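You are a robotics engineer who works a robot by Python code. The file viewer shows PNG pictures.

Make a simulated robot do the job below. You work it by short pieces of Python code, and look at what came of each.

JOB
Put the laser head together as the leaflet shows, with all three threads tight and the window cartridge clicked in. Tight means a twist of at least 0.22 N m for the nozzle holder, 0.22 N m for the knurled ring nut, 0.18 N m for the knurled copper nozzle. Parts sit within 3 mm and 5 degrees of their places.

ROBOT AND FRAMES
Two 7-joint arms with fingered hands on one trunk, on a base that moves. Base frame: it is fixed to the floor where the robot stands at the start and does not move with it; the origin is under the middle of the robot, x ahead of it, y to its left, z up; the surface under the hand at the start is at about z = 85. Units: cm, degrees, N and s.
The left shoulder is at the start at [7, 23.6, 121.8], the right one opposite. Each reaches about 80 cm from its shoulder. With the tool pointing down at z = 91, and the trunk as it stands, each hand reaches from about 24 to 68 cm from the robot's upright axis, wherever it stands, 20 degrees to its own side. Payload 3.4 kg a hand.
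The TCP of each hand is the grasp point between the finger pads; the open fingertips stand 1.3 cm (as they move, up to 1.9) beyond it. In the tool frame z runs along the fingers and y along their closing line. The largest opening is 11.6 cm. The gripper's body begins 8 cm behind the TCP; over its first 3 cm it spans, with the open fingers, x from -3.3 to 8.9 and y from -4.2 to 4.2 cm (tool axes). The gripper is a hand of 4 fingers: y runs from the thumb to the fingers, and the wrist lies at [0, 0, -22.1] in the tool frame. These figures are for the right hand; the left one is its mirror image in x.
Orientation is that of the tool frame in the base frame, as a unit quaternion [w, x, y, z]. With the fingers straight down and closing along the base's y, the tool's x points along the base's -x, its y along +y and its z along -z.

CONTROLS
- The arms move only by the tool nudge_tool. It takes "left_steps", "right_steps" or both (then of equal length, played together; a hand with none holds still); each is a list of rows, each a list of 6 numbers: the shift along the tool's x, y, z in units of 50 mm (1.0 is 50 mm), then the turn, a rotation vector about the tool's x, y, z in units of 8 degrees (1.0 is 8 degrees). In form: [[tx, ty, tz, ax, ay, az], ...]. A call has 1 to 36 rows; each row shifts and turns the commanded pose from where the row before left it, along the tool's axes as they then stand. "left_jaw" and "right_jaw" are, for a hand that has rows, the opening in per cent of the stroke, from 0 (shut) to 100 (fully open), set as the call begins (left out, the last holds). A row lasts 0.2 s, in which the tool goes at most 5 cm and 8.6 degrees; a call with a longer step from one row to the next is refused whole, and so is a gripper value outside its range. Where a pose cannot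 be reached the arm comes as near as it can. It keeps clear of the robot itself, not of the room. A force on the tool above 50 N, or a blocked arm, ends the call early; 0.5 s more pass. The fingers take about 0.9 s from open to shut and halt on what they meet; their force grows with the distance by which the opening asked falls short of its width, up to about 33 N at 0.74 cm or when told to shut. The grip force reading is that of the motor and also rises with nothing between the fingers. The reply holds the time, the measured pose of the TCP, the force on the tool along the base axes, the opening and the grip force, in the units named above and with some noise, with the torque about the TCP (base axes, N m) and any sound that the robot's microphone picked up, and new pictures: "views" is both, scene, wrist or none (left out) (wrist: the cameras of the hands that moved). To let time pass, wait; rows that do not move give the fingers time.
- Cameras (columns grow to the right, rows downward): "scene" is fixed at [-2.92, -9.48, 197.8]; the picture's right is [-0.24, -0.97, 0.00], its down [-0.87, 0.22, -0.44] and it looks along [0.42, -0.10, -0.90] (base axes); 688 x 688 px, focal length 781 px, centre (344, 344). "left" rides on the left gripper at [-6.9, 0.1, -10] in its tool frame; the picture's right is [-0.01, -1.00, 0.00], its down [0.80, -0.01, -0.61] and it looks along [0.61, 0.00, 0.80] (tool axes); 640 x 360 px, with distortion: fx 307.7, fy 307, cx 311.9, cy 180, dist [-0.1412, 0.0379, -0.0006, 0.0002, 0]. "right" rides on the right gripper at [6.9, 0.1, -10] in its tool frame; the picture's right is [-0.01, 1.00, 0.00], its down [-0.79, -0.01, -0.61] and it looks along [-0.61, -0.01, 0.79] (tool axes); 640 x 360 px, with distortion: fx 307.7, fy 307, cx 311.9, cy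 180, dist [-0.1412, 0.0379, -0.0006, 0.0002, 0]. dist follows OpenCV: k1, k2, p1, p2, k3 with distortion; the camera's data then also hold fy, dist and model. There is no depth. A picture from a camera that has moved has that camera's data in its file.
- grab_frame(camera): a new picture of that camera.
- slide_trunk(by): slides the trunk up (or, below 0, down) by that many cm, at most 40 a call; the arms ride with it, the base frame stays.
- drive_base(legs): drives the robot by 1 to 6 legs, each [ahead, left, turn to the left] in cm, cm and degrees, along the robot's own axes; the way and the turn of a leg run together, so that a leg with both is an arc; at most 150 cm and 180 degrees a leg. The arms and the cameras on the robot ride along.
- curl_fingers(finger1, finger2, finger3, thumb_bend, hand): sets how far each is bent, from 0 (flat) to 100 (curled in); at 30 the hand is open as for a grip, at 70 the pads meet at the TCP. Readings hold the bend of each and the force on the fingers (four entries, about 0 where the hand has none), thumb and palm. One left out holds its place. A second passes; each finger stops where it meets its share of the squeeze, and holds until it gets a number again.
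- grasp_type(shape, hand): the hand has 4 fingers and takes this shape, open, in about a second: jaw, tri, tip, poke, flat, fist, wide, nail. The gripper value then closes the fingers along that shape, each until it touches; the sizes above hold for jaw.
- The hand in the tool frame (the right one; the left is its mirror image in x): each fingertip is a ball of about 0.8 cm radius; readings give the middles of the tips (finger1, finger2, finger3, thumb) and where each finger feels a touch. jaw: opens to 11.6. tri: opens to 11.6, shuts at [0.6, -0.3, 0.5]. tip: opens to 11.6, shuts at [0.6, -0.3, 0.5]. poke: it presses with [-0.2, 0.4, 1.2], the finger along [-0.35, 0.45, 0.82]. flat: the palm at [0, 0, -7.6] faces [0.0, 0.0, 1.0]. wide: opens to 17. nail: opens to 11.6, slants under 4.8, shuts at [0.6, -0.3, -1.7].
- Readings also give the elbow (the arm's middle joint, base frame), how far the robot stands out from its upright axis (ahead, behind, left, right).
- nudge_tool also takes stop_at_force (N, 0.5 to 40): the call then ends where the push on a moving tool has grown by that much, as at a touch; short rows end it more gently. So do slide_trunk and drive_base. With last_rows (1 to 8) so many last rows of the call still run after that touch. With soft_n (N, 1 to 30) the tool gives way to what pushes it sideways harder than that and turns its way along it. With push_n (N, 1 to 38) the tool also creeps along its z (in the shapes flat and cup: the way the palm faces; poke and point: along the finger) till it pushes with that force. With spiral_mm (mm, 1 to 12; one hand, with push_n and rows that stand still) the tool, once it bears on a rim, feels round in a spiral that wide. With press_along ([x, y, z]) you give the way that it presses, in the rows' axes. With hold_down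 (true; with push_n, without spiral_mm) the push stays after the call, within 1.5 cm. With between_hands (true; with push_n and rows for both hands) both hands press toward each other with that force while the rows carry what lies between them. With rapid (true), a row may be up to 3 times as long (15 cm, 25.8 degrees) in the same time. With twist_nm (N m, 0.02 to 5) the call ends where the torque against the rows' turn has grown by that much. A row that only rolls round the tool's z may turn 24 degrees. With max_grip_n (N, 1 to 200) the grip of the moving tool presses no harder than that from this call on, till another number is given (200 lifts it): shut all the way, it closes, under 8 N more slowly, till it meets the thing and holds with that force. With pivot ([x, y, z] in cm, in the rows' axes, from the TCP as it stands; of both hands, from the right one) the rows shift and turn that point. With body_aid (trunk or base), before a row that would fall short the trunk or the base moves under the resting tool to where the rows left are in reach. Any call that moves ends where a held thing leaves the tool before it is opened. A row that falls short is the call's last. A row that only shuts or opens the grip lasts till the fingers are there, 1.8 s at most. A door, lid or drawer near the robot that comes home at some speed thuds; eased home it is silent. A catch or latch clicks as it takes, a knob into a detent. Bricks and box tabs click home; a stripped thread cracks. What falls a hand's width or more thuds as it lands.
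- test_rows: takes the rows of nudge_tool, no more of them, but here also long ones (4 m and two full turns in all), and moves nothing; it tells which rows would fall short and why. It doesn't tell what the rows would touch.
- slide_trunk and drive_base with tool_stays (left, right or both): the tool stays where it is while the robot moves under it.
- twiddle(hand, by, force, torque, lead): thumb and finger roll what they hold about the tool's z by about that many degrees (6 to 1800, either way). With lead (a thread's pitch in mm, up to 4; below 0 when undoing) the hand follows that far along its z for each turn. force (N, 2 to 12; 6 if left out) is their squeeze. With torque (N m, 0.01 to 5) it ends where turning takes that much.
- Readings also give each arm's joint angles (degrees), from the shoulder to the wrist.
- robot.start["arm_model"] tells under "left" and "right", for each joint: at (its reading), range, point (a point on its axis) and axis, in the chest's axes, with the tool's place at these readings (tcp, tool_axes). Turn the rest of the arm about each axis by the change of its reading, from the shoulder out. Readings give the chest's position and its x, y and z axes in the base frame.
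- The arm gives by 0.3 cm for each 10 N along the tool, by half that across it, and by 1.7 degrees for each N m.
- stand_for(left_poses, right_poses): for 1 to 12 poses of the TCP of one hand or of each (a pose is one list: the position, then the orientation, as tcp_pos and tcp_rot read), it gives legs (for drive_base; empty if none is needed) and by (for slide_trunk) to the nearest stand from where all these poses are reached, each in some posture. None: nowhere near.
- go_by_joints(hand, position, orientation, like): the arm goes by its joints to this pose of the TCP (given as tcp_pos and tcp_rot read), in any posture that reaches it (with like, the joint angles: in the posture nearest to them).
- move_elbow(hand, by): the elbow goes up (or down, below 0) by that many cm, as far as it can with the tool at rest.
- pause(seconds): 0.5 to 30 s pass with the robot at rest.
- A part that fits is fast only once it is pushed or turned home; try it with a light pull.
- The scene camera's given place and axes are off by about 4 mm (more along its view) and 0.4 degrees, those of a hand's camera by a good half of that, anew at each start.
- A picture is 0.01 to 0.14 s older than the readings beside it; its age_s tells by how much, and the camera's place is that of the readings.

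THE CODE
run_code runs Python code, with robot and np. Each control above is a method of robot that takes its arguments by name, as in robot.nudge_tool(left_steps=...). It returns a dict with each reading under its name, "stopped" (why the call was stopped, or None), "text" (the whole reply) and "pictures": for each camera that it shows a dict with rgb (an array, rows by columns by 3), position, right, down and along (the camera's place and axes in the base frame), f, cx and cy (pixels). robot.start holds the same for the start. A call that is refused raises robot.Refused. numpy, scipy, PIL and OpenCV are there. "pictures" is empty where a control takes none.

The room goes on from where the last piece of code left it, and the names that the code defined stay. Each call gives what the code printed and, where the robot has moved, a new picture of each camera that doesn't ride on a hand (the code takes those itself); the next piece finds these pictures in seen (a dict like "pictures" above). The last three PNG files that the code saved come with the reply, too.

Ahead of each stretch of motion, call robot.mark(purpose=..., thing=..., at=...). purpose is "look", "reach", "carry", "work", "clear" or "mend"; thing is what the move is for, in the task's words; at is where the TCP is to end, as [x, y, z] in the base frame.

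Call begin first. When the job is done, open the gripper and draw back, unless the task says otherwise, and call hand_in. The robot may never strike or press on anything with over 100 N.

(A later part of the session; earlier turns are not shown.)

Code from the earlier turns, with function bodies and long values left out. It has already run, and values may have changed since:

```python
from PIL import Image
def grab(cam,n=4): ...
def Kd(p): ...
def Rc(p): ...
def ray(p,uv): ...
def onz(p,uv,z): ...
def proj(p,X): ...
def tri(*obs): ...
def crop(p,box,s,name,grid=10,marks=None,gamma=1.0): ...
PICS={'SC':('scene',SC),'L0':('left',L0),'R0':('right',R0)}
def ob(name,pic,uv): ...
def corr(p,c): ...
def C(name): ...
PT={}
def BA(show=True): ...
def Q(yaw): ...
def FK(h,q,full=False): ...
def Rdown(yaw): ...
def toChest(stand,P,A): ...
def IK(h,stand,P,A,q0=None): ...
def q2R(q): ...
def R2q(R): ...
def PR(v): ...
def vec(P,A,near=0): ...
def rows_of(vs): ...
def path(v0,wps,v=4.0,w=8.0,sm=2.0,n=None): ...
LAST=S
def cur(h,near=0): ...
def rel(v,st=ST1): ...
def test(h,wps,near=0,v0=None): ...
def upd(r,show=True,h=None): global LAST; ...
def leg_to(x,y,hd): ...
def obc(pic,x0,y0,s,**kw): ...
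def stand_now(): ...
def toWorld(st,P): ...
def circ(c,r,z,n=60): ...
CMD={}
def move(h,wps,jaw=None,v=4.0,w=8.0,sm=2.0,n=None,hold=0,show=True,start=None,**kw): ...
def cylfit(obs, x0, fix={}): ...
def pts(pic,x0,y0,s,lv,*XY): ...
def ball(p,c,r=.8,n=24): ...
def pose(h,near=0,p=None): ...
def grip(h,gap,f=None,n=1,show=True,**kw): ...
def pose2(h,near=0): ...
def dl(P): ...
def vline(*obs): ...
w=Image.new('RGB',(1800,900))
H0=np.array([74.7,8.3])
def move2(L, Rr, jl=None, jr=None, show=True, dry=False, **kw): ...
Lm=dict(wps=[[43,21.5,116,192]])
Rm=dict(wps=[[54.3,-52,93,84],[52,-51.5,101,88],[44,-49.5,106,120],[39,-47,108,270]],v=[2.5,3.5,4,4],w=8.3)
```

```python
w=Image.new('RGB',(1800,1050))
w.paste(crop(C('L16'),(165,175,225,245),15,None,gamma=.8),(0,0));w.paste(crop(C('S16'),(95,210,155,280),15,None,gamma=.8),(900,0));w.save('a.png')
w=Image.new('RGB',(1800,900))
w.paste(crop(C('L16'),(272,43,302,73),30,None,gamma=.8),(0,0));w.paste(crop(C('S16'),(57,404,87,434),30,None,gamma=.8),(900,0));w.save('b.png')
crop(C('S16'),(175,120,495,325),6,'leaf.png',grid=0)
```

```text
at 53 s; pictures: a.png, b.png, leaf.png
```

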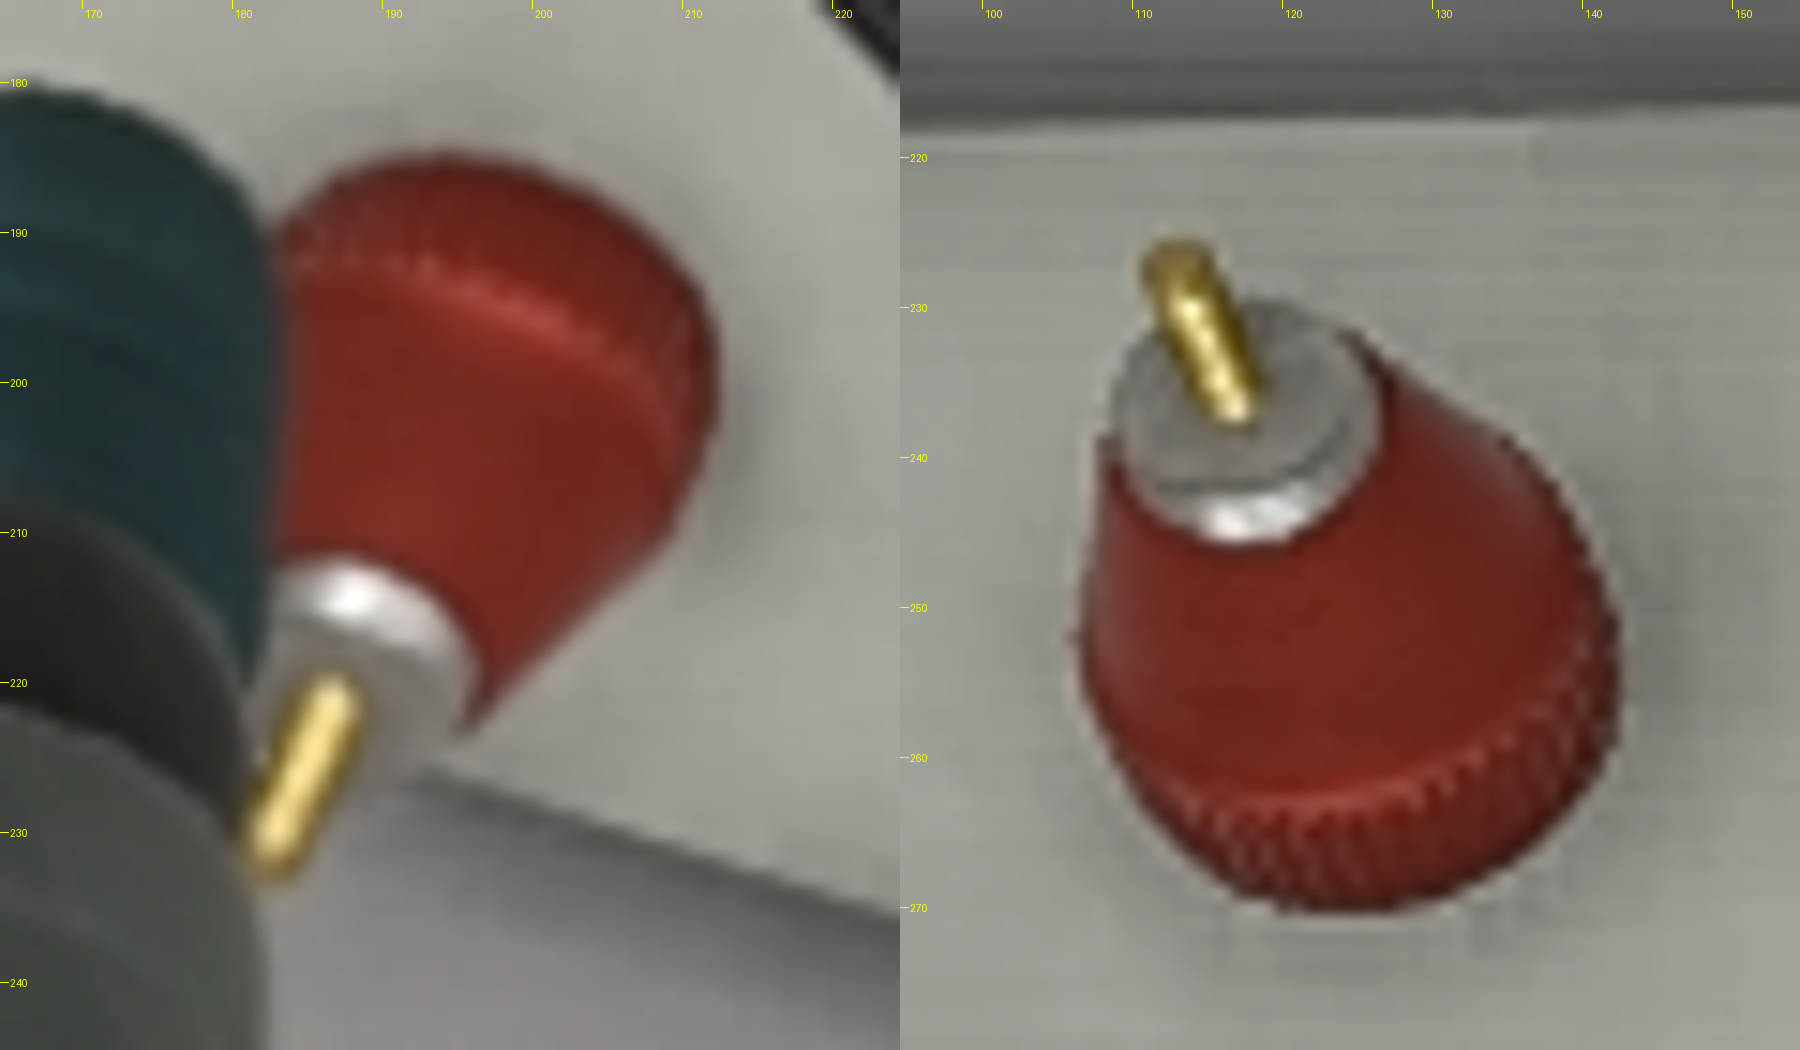

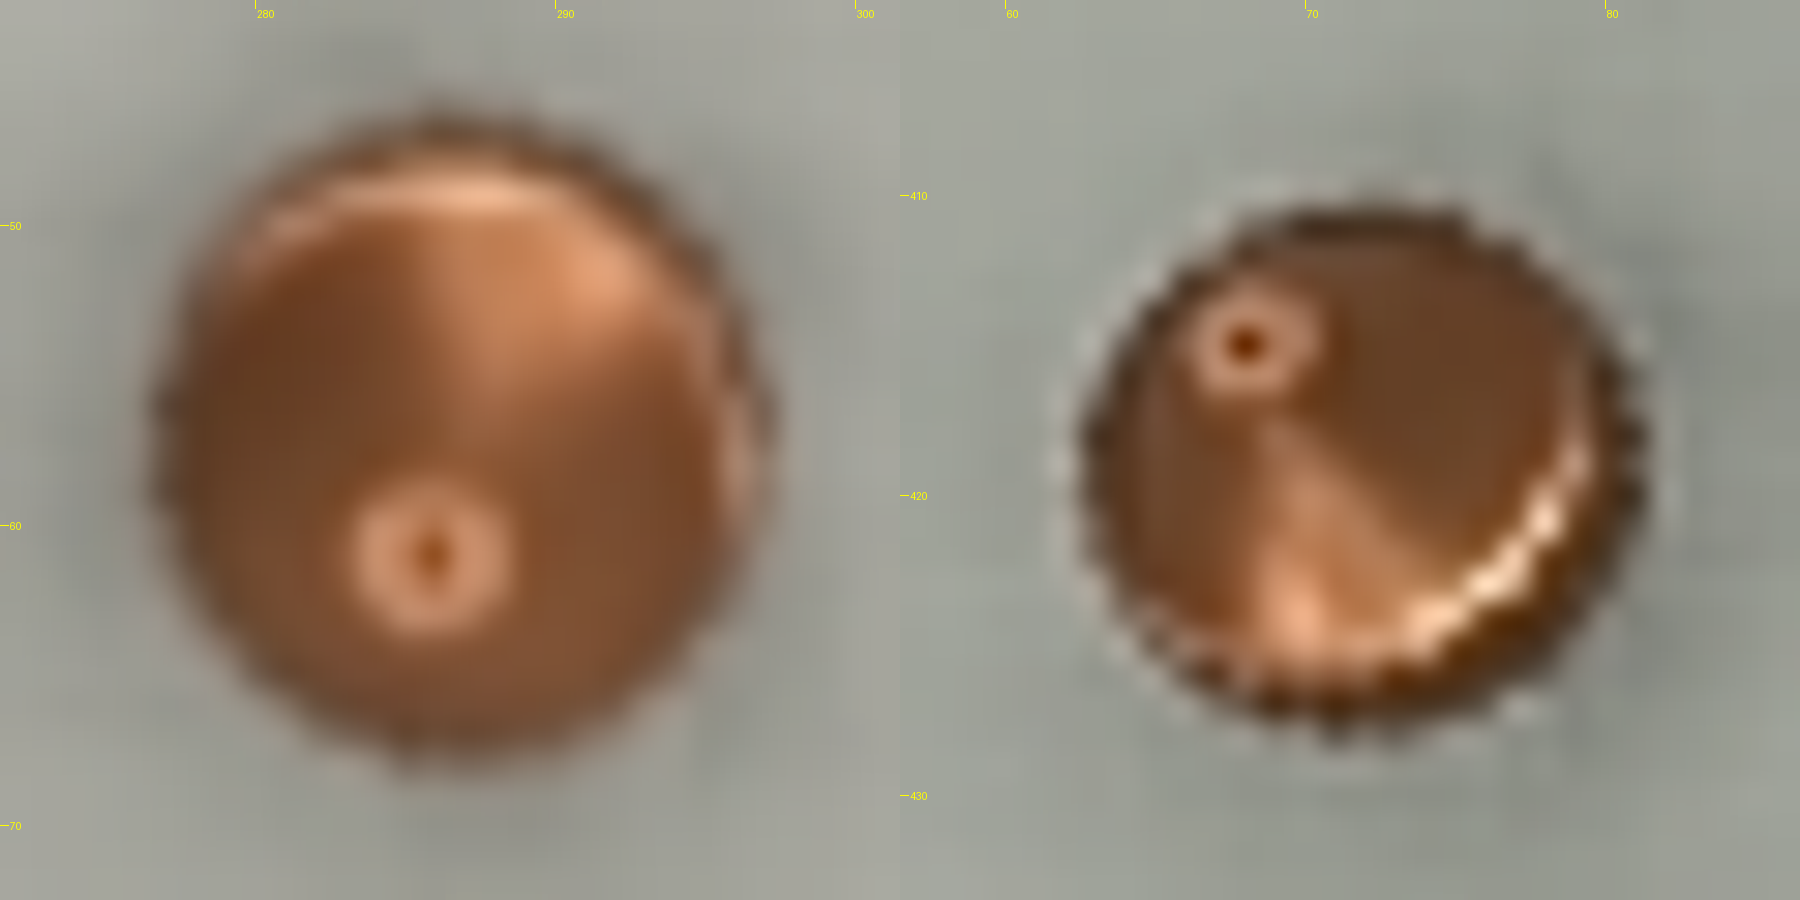

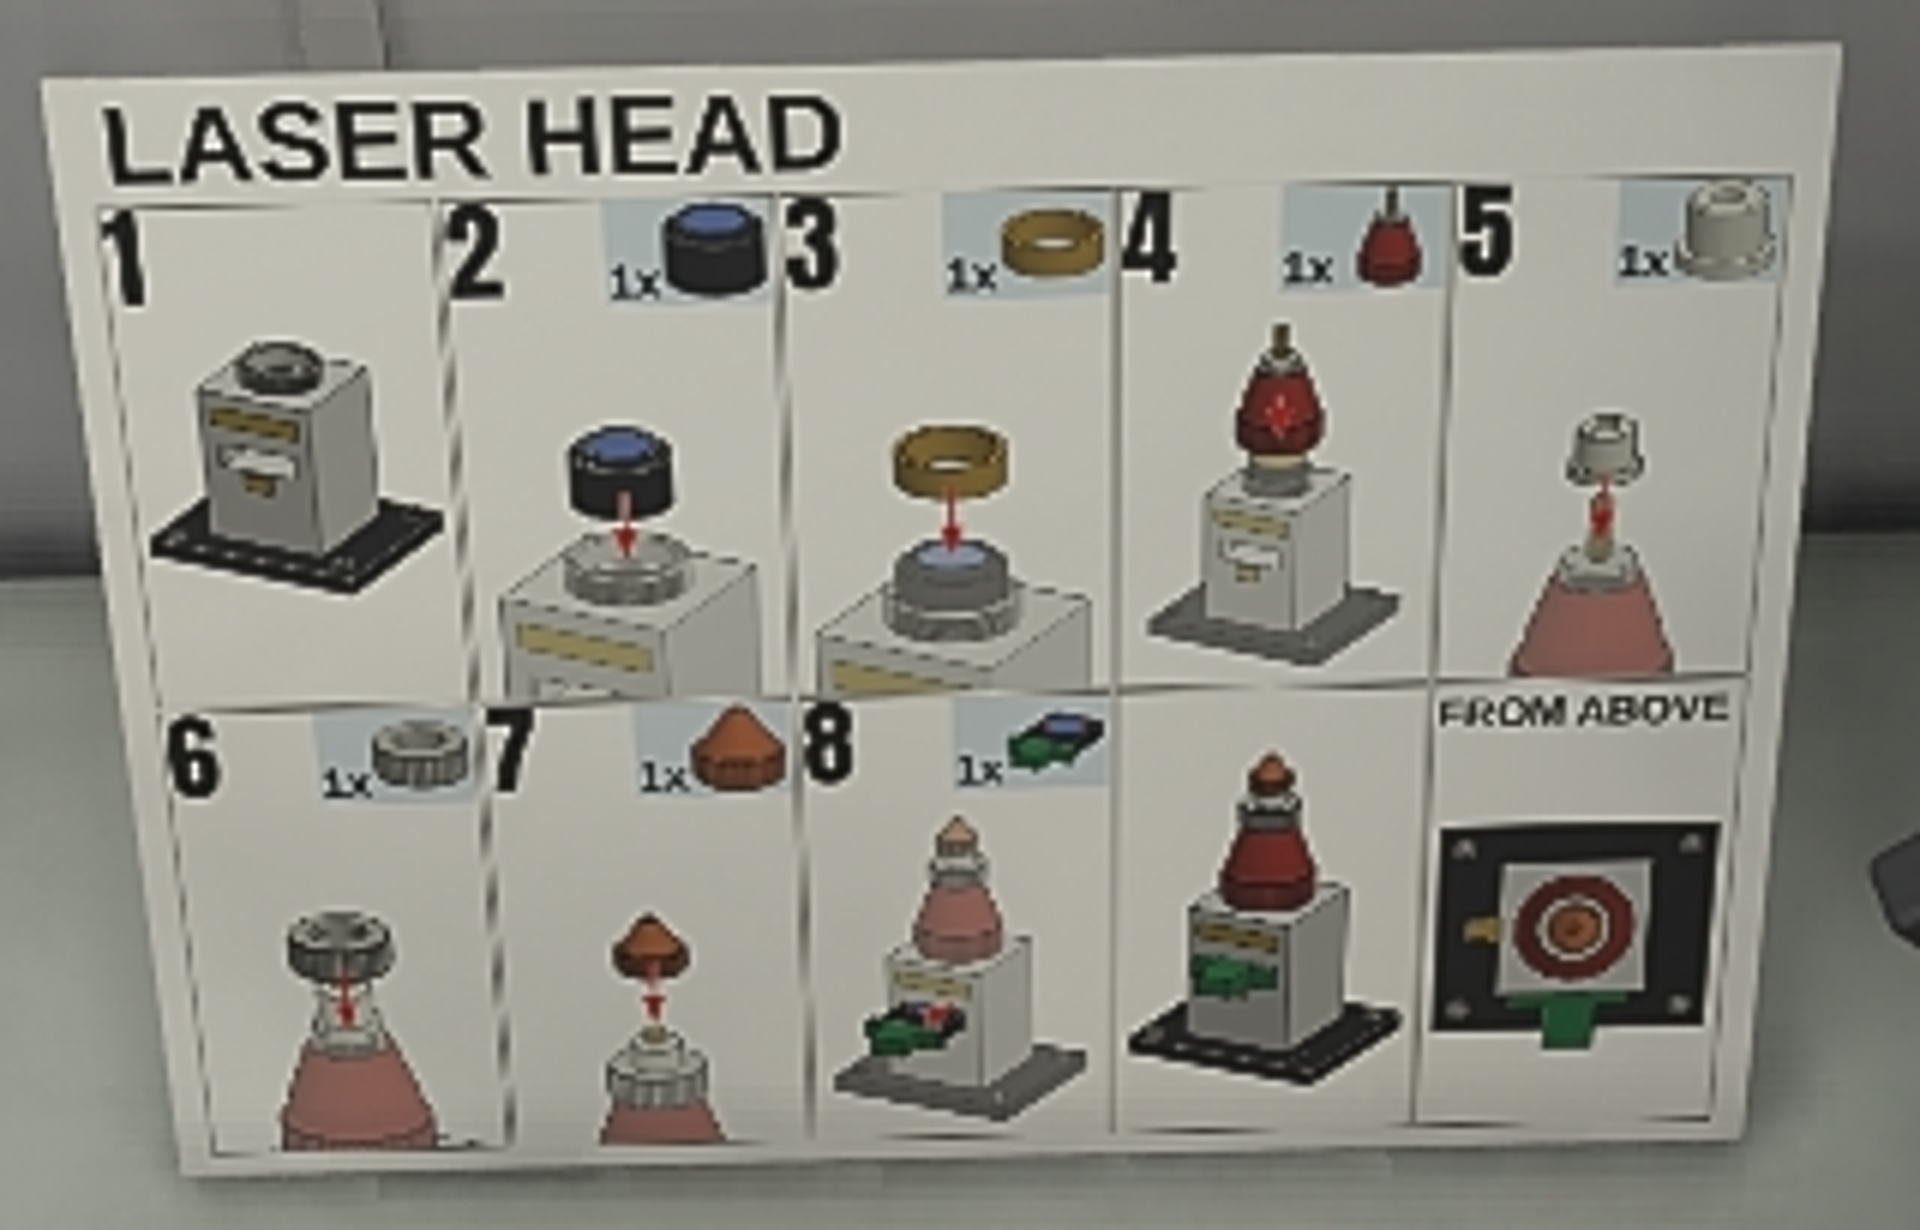

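```python
obc('L16',272,43,30,noztip=(432,556)); obc('S16',57,404,30,noztip=(1246-900,344))
obc('L16',165,175,15,stem=(270,862)); obc('S16',95,210,15,stem=(1176-900,263)); ob('stem','R0',(582.3,244.2)); obc('R2',580,195,15,stem=(520,775))
BA(False); print(PT['stem'],PT['noztip'])
o=pts('S16',95,210,15,'b',(450,913),(600,865),(700,765),(320,880))+pts('S16',95,210,15,'k',(420,808),(560,775),(680,660),(270,775),(178,640))+pts('S16',95,210,15,'s',(350,545),(480,430),(225,470))+pts('S16',95,210,15,'t',(330,495),(445,410),(370,298),(213,400))
o+=pts('L16',165,175,15,'b',(450,148),(620,208),(715,330))+pts('L16',165,175,15,'k',(420,265),(570,325),(675,440))+pts('L16',165,175,15,'s',(350,555),(450,610))
HF=cylfit(o,dict(x=74.7,y=8.3,rb=2.8,rk=2.8,zk=86.8,rs=1.4,zs=90.2,rt=1.4,zt=91),fix=dict(zb=85.03))
print(dl(np.array([HF['x'],HF['y'],85])))
print(leg_to(0.1,-2.3,-43))
robot.mark(purpose='reach',thing='nozzle holder',at=[74.9,8.3,86.6])
r=upd(robot.drive_base(legs=[leg_to(0.1,-2.3,-43)]))
```

```text
{'scene': array([ 0.25, -0.21,  0.97,  0.13, -0.43, -0.01]), 'left': array([ 0.05, -0.07,  0.03, -0.04,  0.01, -0.12]), 'right': array([-0.05,  0.21, -0.01,  0.15, -0.05,  0.05])} cost 16.95487368403397
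[74.38  7.85 93.74] [47.24 19.29 87.46]
{'x': (74.38, 0.08), 'y': (7.8, 0.03), 'rb': (2.62, 0.07), 'rk': (2.77, 0.06), 'zk': (87.29, 0.12), 'rs': (1.38, 0.06), 'zs': (90.53, 0.11), 'rt': (1.26, 0.04), 'zt': (91.38, 0.14)} res [ 0.1 -0.4 -0.   0.4 -0.6  0.2  0.9 -0.5 -0.1 -0.  -0.4  0.3  0.2 -0.3 -0.2  0.3  0.3 -0.2 -0.1  0.2 -0.3  0.1  0.3 -0.2]
[71.17 22.97 85.  ]
[-1.3774206228728991, 6.224520971323714, -43.3]
clock: 55.2
left_tcp_pos: [52.4, -10.98, 115.87]
left_tcp_rot: [0.001, 0.963, -0.271, -0.001]
left_ft_force: [-0.2, 0.1, 0.4]
left_moment: [0.02, -0.01, -0.02]
left_finger_gap: 11.58
left_grip_force: 0.1
left_shape: jaw
left_bend: [30.0, 30.0, 30.0, 30.0]
left_finger forces: [0.0, 0.0, 0.1, 0.0, 0.0, 0.0]
left_fingertips: [[-1.9, 6.61, 0.48], [1.89, 6.57, 0.43], [1.92, -6.63, 0.48], [-1.91, -6.56, 0.57]]
left_joint angles: [137.9, 61.2, -119.9, 103.1, -66.1, 97.9, 139.8]
left_elbow: [45.1, 18.44, 132.79]
right_tcp_pos: [2.31, -58.02, 107.91]
right_tcp_rot: [-0.001, 0.918, 0.396, -0.001]
right_ft_force: [0.3, 0.0, -0.7]
right_moment: [0.02, 0.02, 0.01]
right_finger_gap: 1.36
right_grip_force: 8.3
right_shape: jaw
right_bend: [66.0, 65.0, 67.0, 66.0]
right_finger forces: [7.5, 6.7, 8.6, 0.1, 6.0, 0.1]
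right_fingertips: [[1.9, 1.61, 0.4], [-1.81, 1.61, 0.39], [-1.95, -1.31, 0.4], [1.81, -1.2, 0.42]]
right_touch: [[1.4, 1.06, 0.28], [-1.54, 1.26, 0.35], [-1.55, -0.83, 0.43], [1.39, -0.75, 0.43]]
right_joint angles: [72.4, 83.1, -57.1, 112.7, -86.0, 104.9, -150.6]
right_elbow: [-25.8, -48.06, 122.11]
trunk travel left (down, up): [-72.9, 21.1]
robot x, y, heading: [0.08, -2.61, -43.4]
stands out: [48.9, 26.3, 53.6, 57.0]
chest position: [0.06, -2.65, 122.26]
chest axes: [[0.7258, -0.6879, -0.0028], [0.6879, 0.7258, 0.0003], [0.0018, -0.0021, 1.0]]
stops so far: 1
at 55 s; pictures: scene
```

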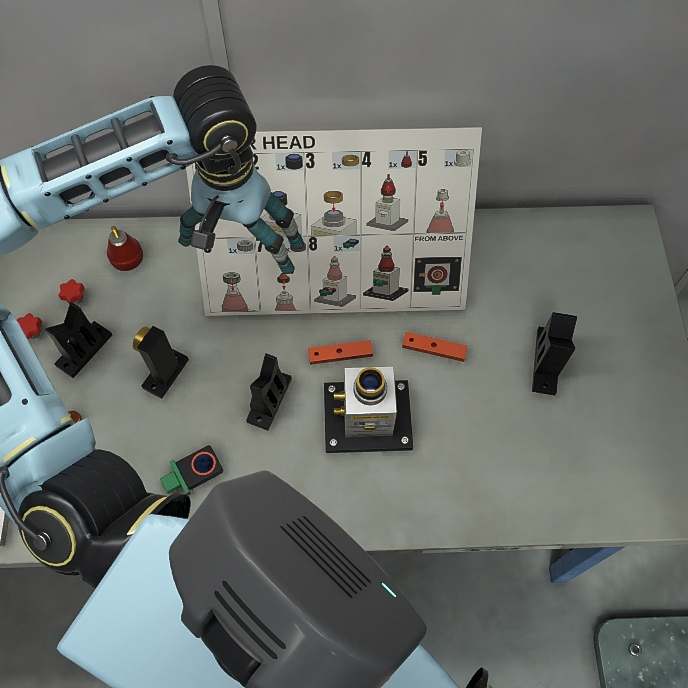

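```python
CMD['left']=pose2('left',150);CMD['left'][4:]=0;CMD['right']=pose2('right',226);print(CMD)
wp=[[65,8.5,111,162],[74.2,7.8,101,168],[74.3,7.8,95,168]]
print(test('left',wp+[[74.4,7.8,86.8,168]],v0=CMD['left']))
robot.mark(purpose='reach',thing='nozzle holder',at=[74.4,7.8,86.8])
r=move('left',wp,jaw=6.8,v=[4.5,3.5,2.5],sm=2.5)
print('true',pose('left',168))
PICS['L17']=('left',grab('left',6))
crop(PICS['L17'][1],(190,10,440,230),6,'a.png',grid=20,gamma=.8)
```

```text
{'right': array([  2.42, -58.02, 107.89, 226.65,   0.02,   0.09]), 'left': array([ 52.4 , -11.03, 115.92, 148.61,   0.  ,   0.  ])}
every row is in reach
left fingertips at the last pose, as now bent (base frame): [[71.2, 1.8, 86.2], [74.9, 1.0, 86.2], [77.6, 13.9, 86.2], [73.9, 14.7, 86.2]]
clock: 59.3
left_tcp_pos: [74.32, 7.8, 94.95]
left_tcp_rot: [0.003, 0.994, -0.105, -0.001]
left_ft_force: [0.1, 0.2, -1.0]
left_moment: [0.0, 0.01, -0.03]
left_finger_gap: 6.79
left_grip_force: 0.2
left_shape: jaw
left_bend: [47.0, 47.0, 47.0, 47.0]
left_finger forces: [0.0, 0.0, 0.1, 0.1, 0.1, 0.1]
left_fingertips: [[-1.88, 4.18, 0.42], [1.94, 4.22, 0.5], [1.88, -4.17, 0.52], [-1.94, -4.23, 0.51]]
left_joint angles: [105.6, 69.4, -125.0, 57.8, -73.8, 75.9, 106.1]
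left_elbow: [46.85, 19.69, 123.72]
left joints allow a turn about the tool's z of: [270.0, -60.0]
robot x, y, heading: [0.07, -2.62, -43.3]
stops so far: 1
rows 15 cmd [ 74.3   7.8  95.  168.    0.    0. ] meas [ 74.32   7.8   94.95 167.94  -0.33   0.15]
true [ 74.38   7.81  94.9  167.97  -0.17   0.18]
at 59 s; pictures: scene, a.png
```

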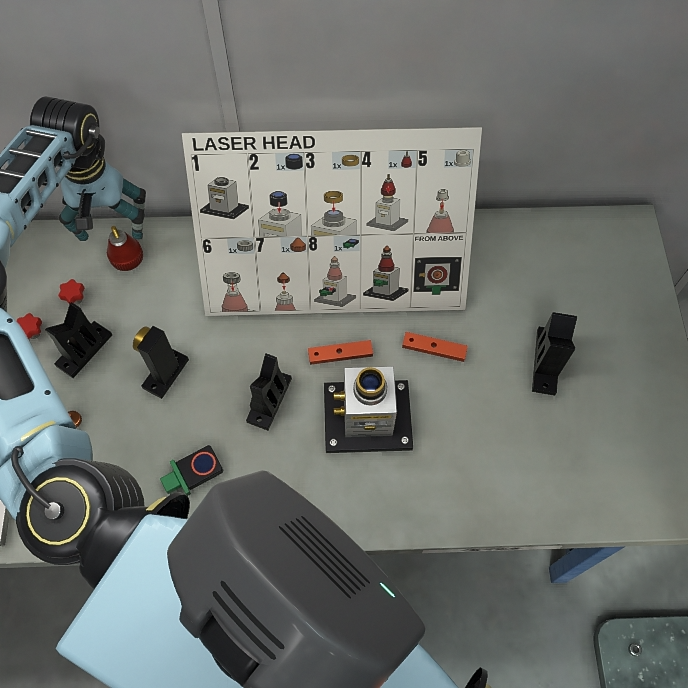

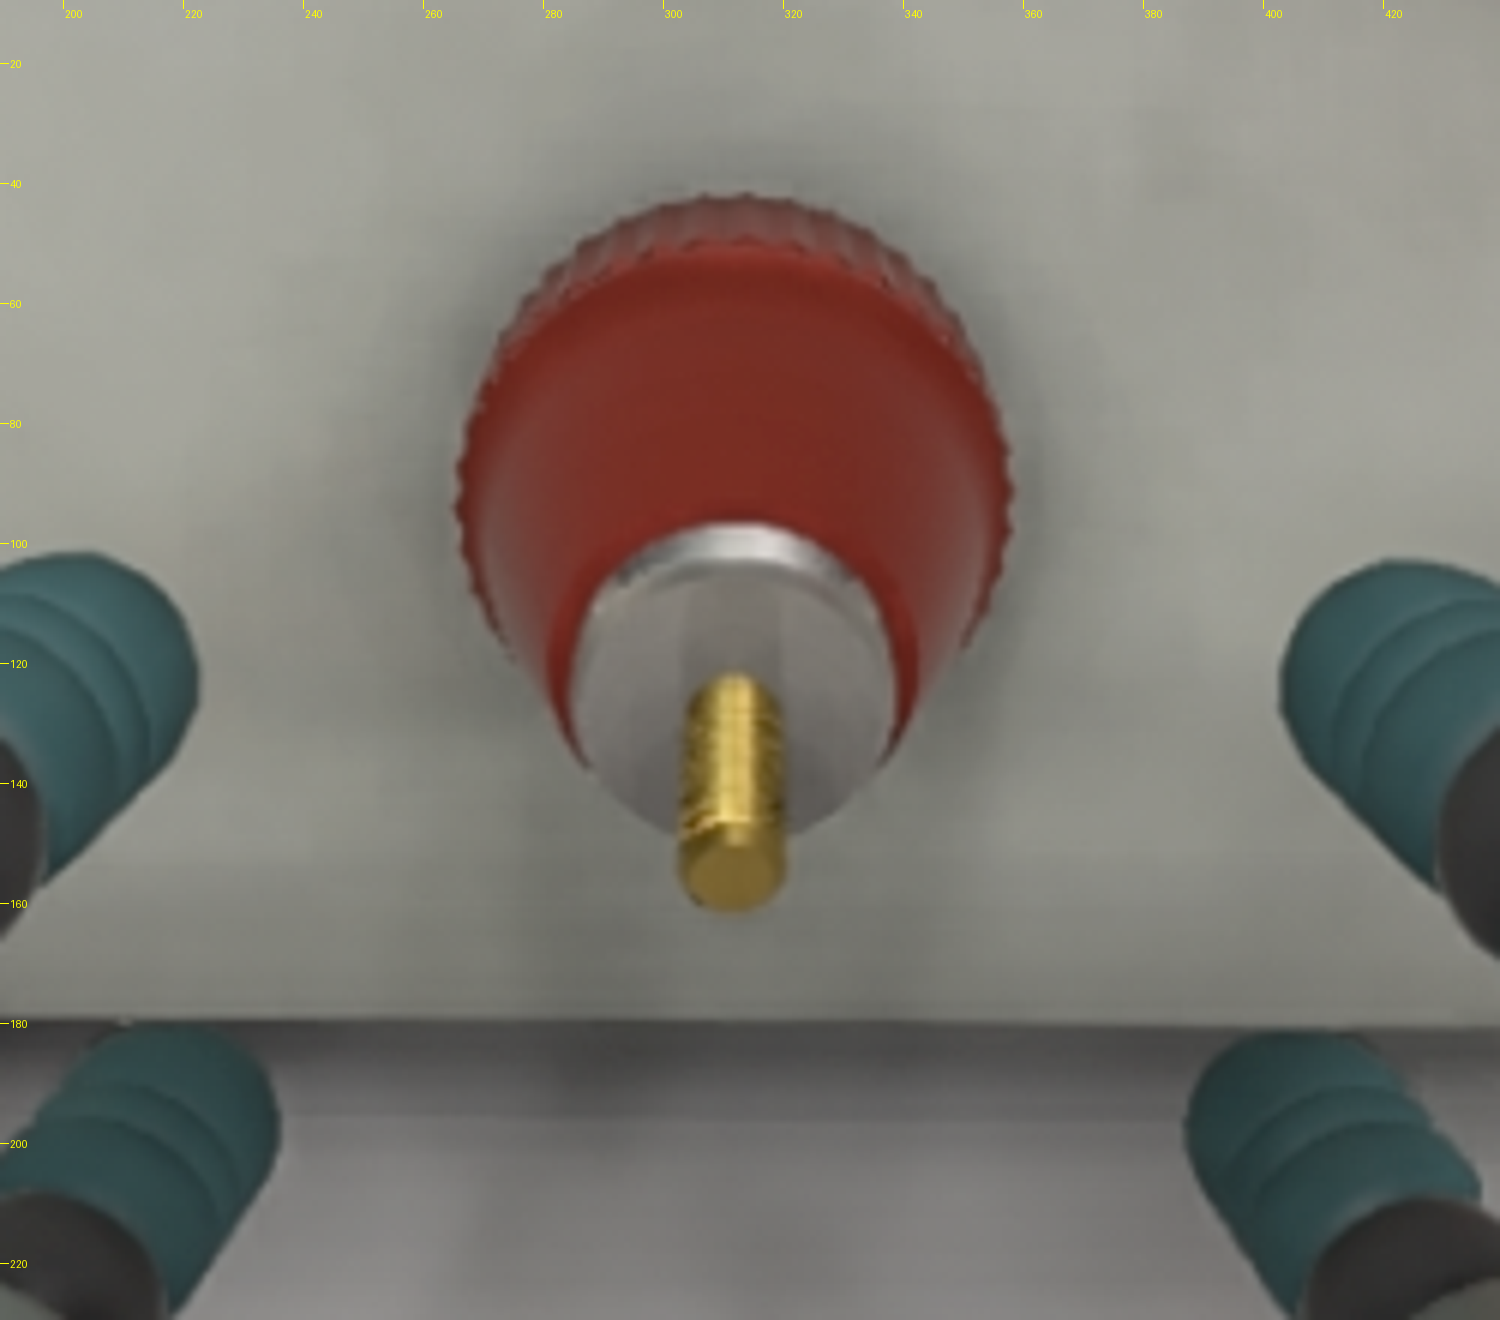

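```python
obc('L17',190,10,6,stem=(732,877))
BA(False); print(PT['stem'])
o=pts('S16',95,210,15,'b',(450,913),(600,865),(700,765),(320,880))+pts('S16',95,210,15,'k',(420,808),(560,775),(680,660),(270,775),(178,640))+pts('S16',95,210,15,'s',(350,545),(480,430),(225,470))+pts('S16',95,210,15,'t',(330,495),(445,410),(370,298),(213,400))
o+=pts('L16',165,175,15,'b',(450,148),(620,208),(715,330))+pts('L16',165,175,15,'k',(420,265),(570,325),(675,440))+pts('L16',165,175,15,'s',(350,555),(450,610))
o+=pts('L17',190,10,6,'b',(735,195),(600,232),(870,232))+pts('L17',190,10,6,'k',(735,240),(455,495),(1013,495),(497,630),(970,635))+pts('L17',190,10,6,'s',(735,521))+pts('L17',190,10,6,'t',(735,560),(570,705),(897,705),(665,830),(800,830))
HF=cylfit(o,dict(x=74.7,y=8.3,r=2.8,zk=86.8,rs=1.4,zs=90.2,rt=1.4,zt=91,zb=85.03))
p=C('L17');print('stem r',109/6/p['f']*((PT['stem']-p['position'])@p['along'])/2)
c=[HF['x'],HF['y']]
tw=np.array(LAST['left_fingertips'])@PR(pose2('left',168))[1].T+pose2('left',168)[:3]
crop(p,(190,10,440,230),6,'a.png',grid=20,gamma=.8,marks=proj(p,np.r_[circ(c,HF['r'],HF['zb']),circ(c,HF['r'],HF['zk']),circ(c,HF['rt'],HF['zt']),circ(c,.38,PT['stem'][2]),np.concatenate([ball(p,t) for t in tw])]))
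```

```text
{'scene': array([ 0.26, -0.2 ,  0.91,  0.1 , -0.43, -0.03]), 'left': array([ 0.05, -0.17, -0.05,  0.1 , -0.  , -0.1 ]), 'right': array([-0.09,  0.22, -0.03,  0.17, -0.05,  0.01])} cost 17.920685360538716
[74.46  7.83 93.81]
{'x': (74.44, 0.03), 'y': (7.83, 0.01), 'r': (2.76, 0.01), 'zk': (87.27, 0.05), 'rs': (1.32, 0.05), 'zs': (90.51, 0.08), 'rt': (1.32, 0.01), 'zt': (91.32, 0.06), 'zb': (85.29, 0.06)} res [ 0.  -0.3 -0.  -0.2 -0.8  0.1  1.  -0.7 -0.1  0.1  0.1  0.4 -0.5 -0.7 -0.  -0.1  0.8  0.2 -0.4  0.3 -0.4 -0.2  0.6 -0.2 -0.2 -0.2 -0.1  0.3  0.5  0.5 -0.4
 -0.2 -0.3 -0.1  0.4  0.7 -0.3 -0.3]
stem r 0.38745215536864225
at 59 s; pictures: a.png
```

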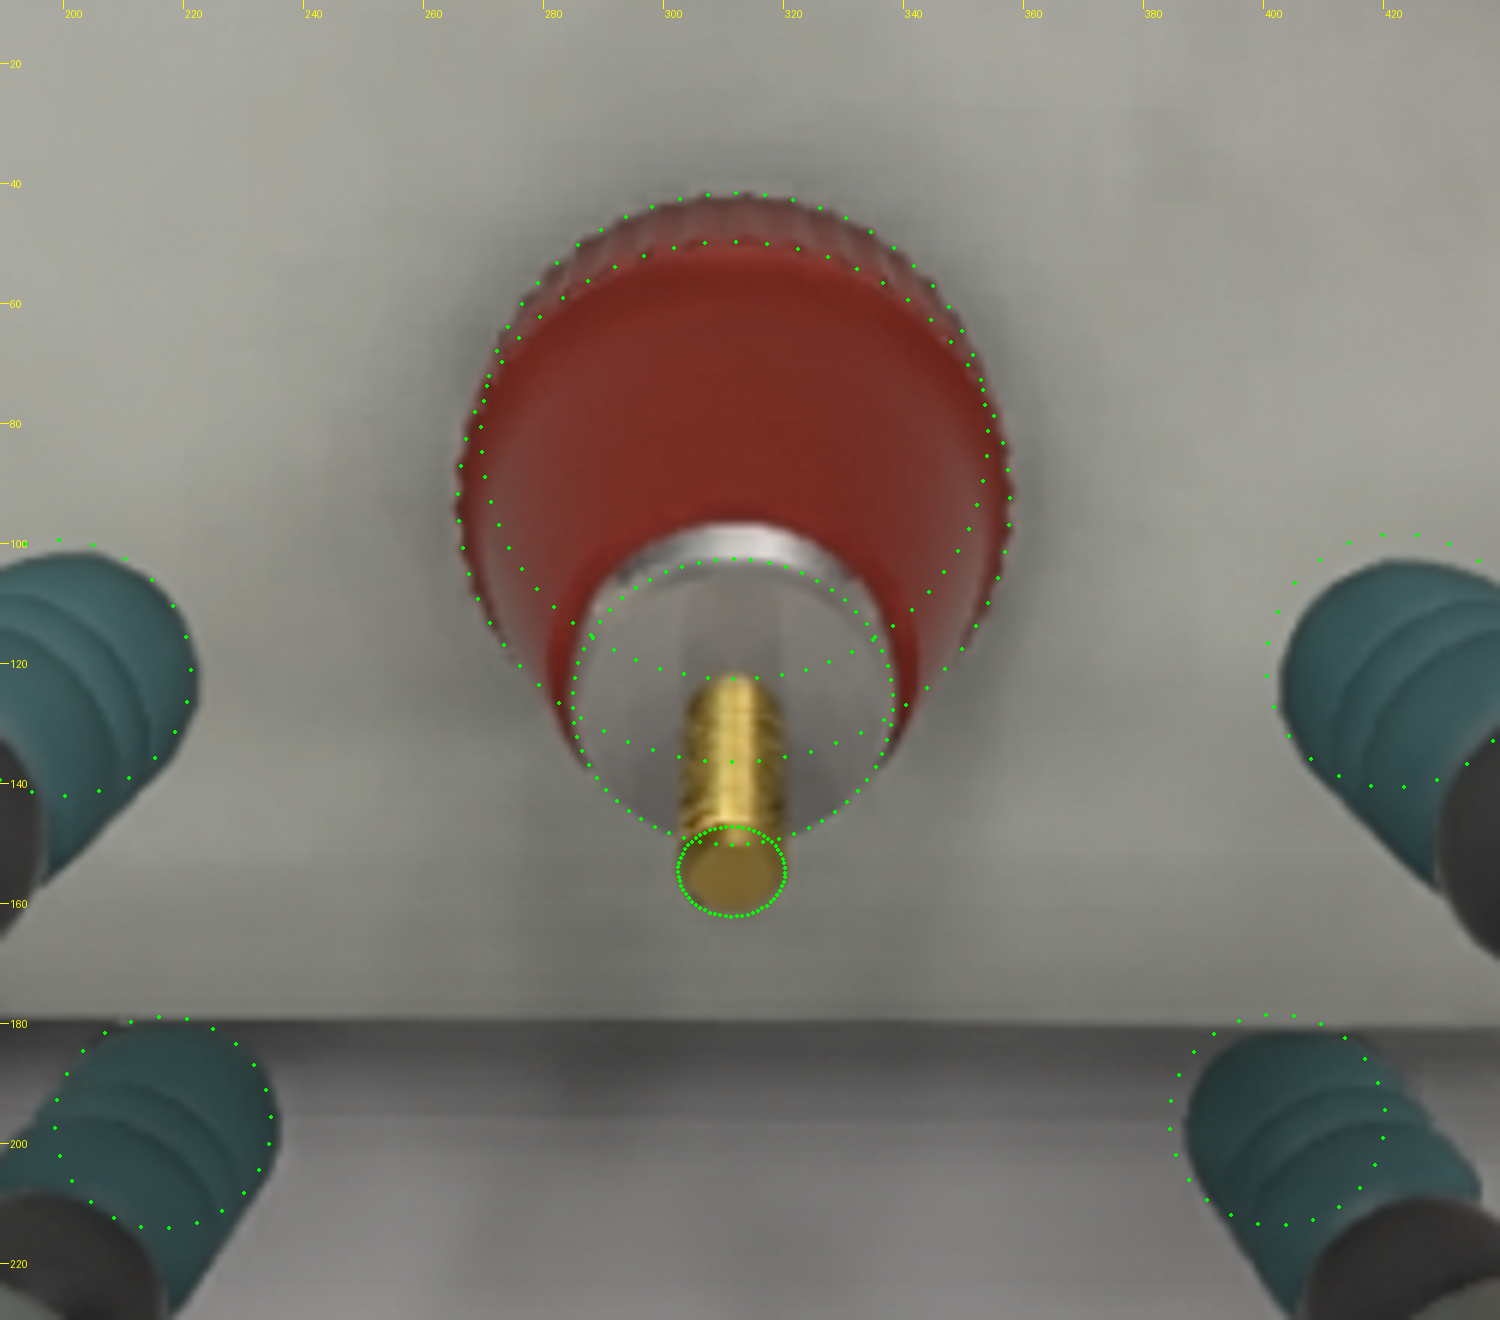

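```python
r=move('left',[[74.35,7.86,86.9,168]],v=2.0,sm=2,jaw=5.6,show=False)
print(r['left_ft_force'],r['left_finger forces'],'true',pose('left',168))
PICS['L18']=('left',grab('left',6))
r=grip('left',0,15,n=4)
print('true',pose('left',168))
PICS['L19']=('left',grab('left',6))
w=Image.new('RGB',(1800,1200))
w.paste(crop(PICS['L18'][1],(190,40,440,360),3,None,grid=20,gamma=.8),(0,0));w.paste(crop(PICS['L19'][1],(190,40,440,360),3,None,grid=20,gamma=.8),(800,0));w.crop((0,0,1550,960)).save('a.png')
```

```text
rows 7 cmd [ 74.35   7.86  86.9  168.     0.     0.  ] meas [ 74.42   7.81  86.87 167.83  -0.33   0.15]
[0.5, 0.3, 0.0] [0.0, 0.1, 0.0, 0.1, 0.0, 0.0] true [ 74.33   7.77  86.92 167.96  -0.29   0.26]
clock: 62.7
left_tcp_pos: [74.45, 7.82, 86.83]
left_tcp_rot: [0.003, 0.994, -0.105, -0.001]
left_ft_force: [-0.2, -0.2, -0.6]
left_mean force: [-0.22, 0.16, -0.14]
left_moment: [-0.01, -0.03, -0.01]
left_finger_gap: 3.92
left_grip_force: 14.8
left_shape: jaw
left_bend: [57.0, 57.0, 57.0, 57.0]
left_finger forces: [14.4, 13.0, 12.9, 0.0, 13.0, 0.0]
left_fingertips: [[-1.92, 2.77, 0.31], [1.9, 2.78, 0.39], [1.89, -2.71, 0.38], [-1.98, -2.54, 0.38]]
left_touch: [[-1.61, 2.29, 0.45], [1.5, 2.35, 0.47], [1.6, -2.16, 0.43], [-1.49, -2.22, 0.43]]
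left_joint angles: [90.6, 64.1, -123.7, 50.0, -66.6, 65.3, 102.0]
left_elbow: [47.68, 17.18, 120.71]
left joints allow a turn about the tool's z of: [270.0, -70.0]
robot x, y, heading: [0.07, -2.62, -43.3]
stops so far: 1
true [ 74.36   7.78  86.88 167.99  -0.29   0.24]
at 63 s; pictures: scene, a.png
```

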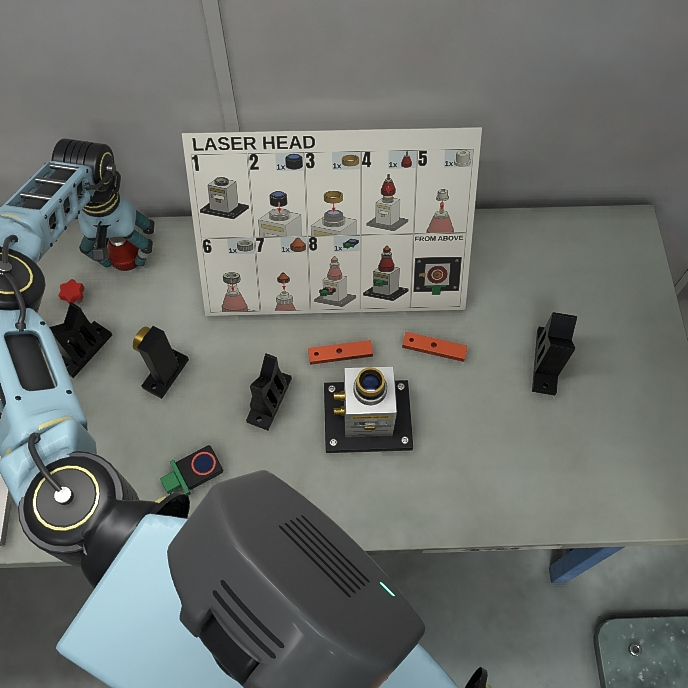

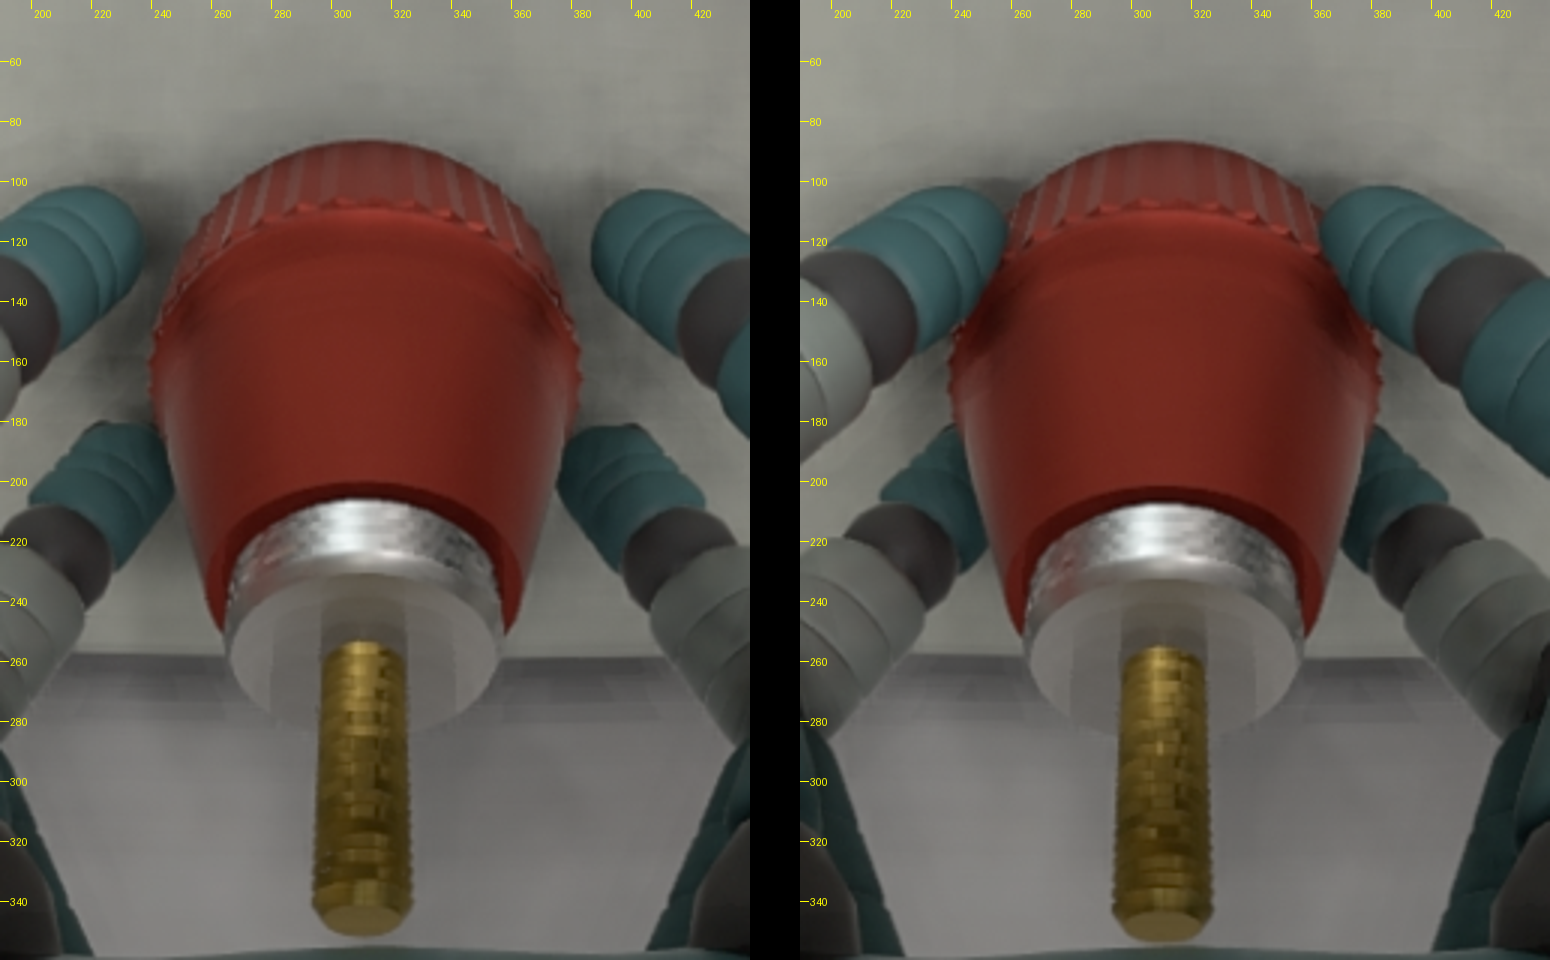

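```python
obc('L18',190,40,3,stem=(362,921)); BA(False); print(PT['stem'])
B=np.mean([PT[k] for k in('FL','FR','NR','NL')],0); print('B',B)
st=stand_now()
print(IK('left',st,[37,-24,102],Rdown(152),[100,20,-90,100,-85,90,160]))
print('brass block top',tri((C('S16'),(153,326)),(C('L16'),(110,107))))
wp=[[74.2,7.8,96,168],[71,8.5,104,166],[57.5,6.3,106.5,160],[37.0,-24.05,105.5,150],[37.0,-24.05,102.2,150]]
print(test('left',wp+[[37,-24.05,98,150],[37,-24.05,98,-170]],v0=CMD['left']))
```

```text
{'scene': array([ 0.26, -0.2 ,  0.93,  0.1 , -0.42, -0.03]), 'left': array([ 0.07, -0.17, -0.05,  0.1 ,  0.02, -0.07]), 'right': array([-0.09,  0.23, -0.03,  0.18, -0.08,  0.01])} cost 18.154314719512687
[74.43  7.83 93.85]
B [ 37.1  -24.11  96.13]
(array([ 132.59,   23.63, -133.04,  111.72,  -57.25,   59.34,  169.  ]), np.float64(0.002964830626544506))
brass block top (array([51.66,  3.3 , 99.66]), [0.49, 0.49])
every row is in reach
left fingertips at the last pose, as now bent (base frame): [[35.6, -27.0, 97.6], [39.4, -26.4, 97.6], [38.4, -21.0, 97.6], [34.7, -21.8, 97.6]]
at 63 s; pictures: scene
```

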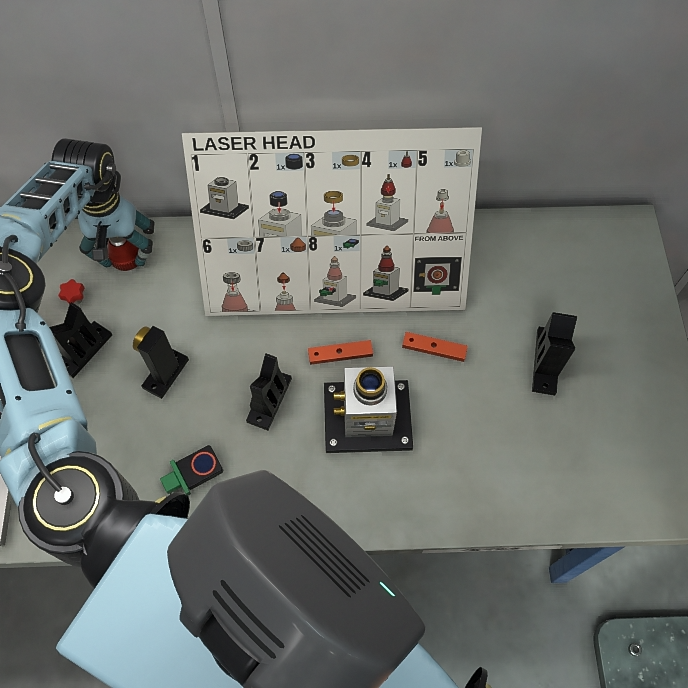

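```python
robot.mark(purpose='carry',thing='nozzle holder',at=[37.05,-24.07,98.8])
wp=[[74.2,7.8,96,168],[71,8.5,104,166],[57.5,6.3,107,157],[37.05,-24.07,105.5,138],[37.05,-24.07,102.2,138]]
r=move('left',wp,v=[3,3.8,4,4,1.3],sm=3)
print('true',pose('left',138))
PICS['L20']=('left',grab('left',6));PICS['S20']=('scene',grab('scene',6))
crop(PICS['L20'][1],(170,0,450,360),4,'a.png',grid=20,gamma=.8)
crop(PICS['S20'][1],(320,330,420,440),10,'b.png',grid=20,gamma=.8)
```

```text
clock: 68.9
left_tcp_pos: [36.94, -23.9, 102.19]
left_tcp_rot: [0.0, 0.933, -0.359, 0.001]
left_ft_force: [-0.2, 0.2, -1.8]
left_moment: [-0.03, 0.02, 0.01]
left_finger_gap: 3.85
left_grip_force: 14.7
left_shape: jaw
left_bend: [57.0, 57.0, 57.0, 57.0]
left_finger forces: [15.2, 14.4, 16.0, 0.0, 13.5, 0.1]
left_fingertips: [[-1.92, 2.77, 0.31], [1.92, 2.68, 0.31], [1.89, -2.58, 0.45], [-1.98, -2.54, 0.38]]
left_touch: [[-1.67, 2.27, 0.38], [1.62, 2.41, 0.36], [1.6, -2.19, 0.39], [-1.51, -2.28, 0.4]]
left_joint angles: [113.2, 35.6, -111.0, 112.3, -75.2, 76.7, 162.8]
left_elbow: [46.81, 4.42, 130.49]
left joints allow a turn about the tool's z of: [330.0, -10.0]
robot x, y, heading: [0.07, -2.62, -43.3]
stops so far: 1
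rows 24 cmd [ 37.05 -24.07 102.2  138.     0.     0.  ] meas [ 36.94 -23.9  102.19 137.91  -0.04  -0.11]
true [ 36.89 -23.88 102.11 137.91  -0.14   0.  ]
at 69 s; pictures: scene, a.png, b.png
```

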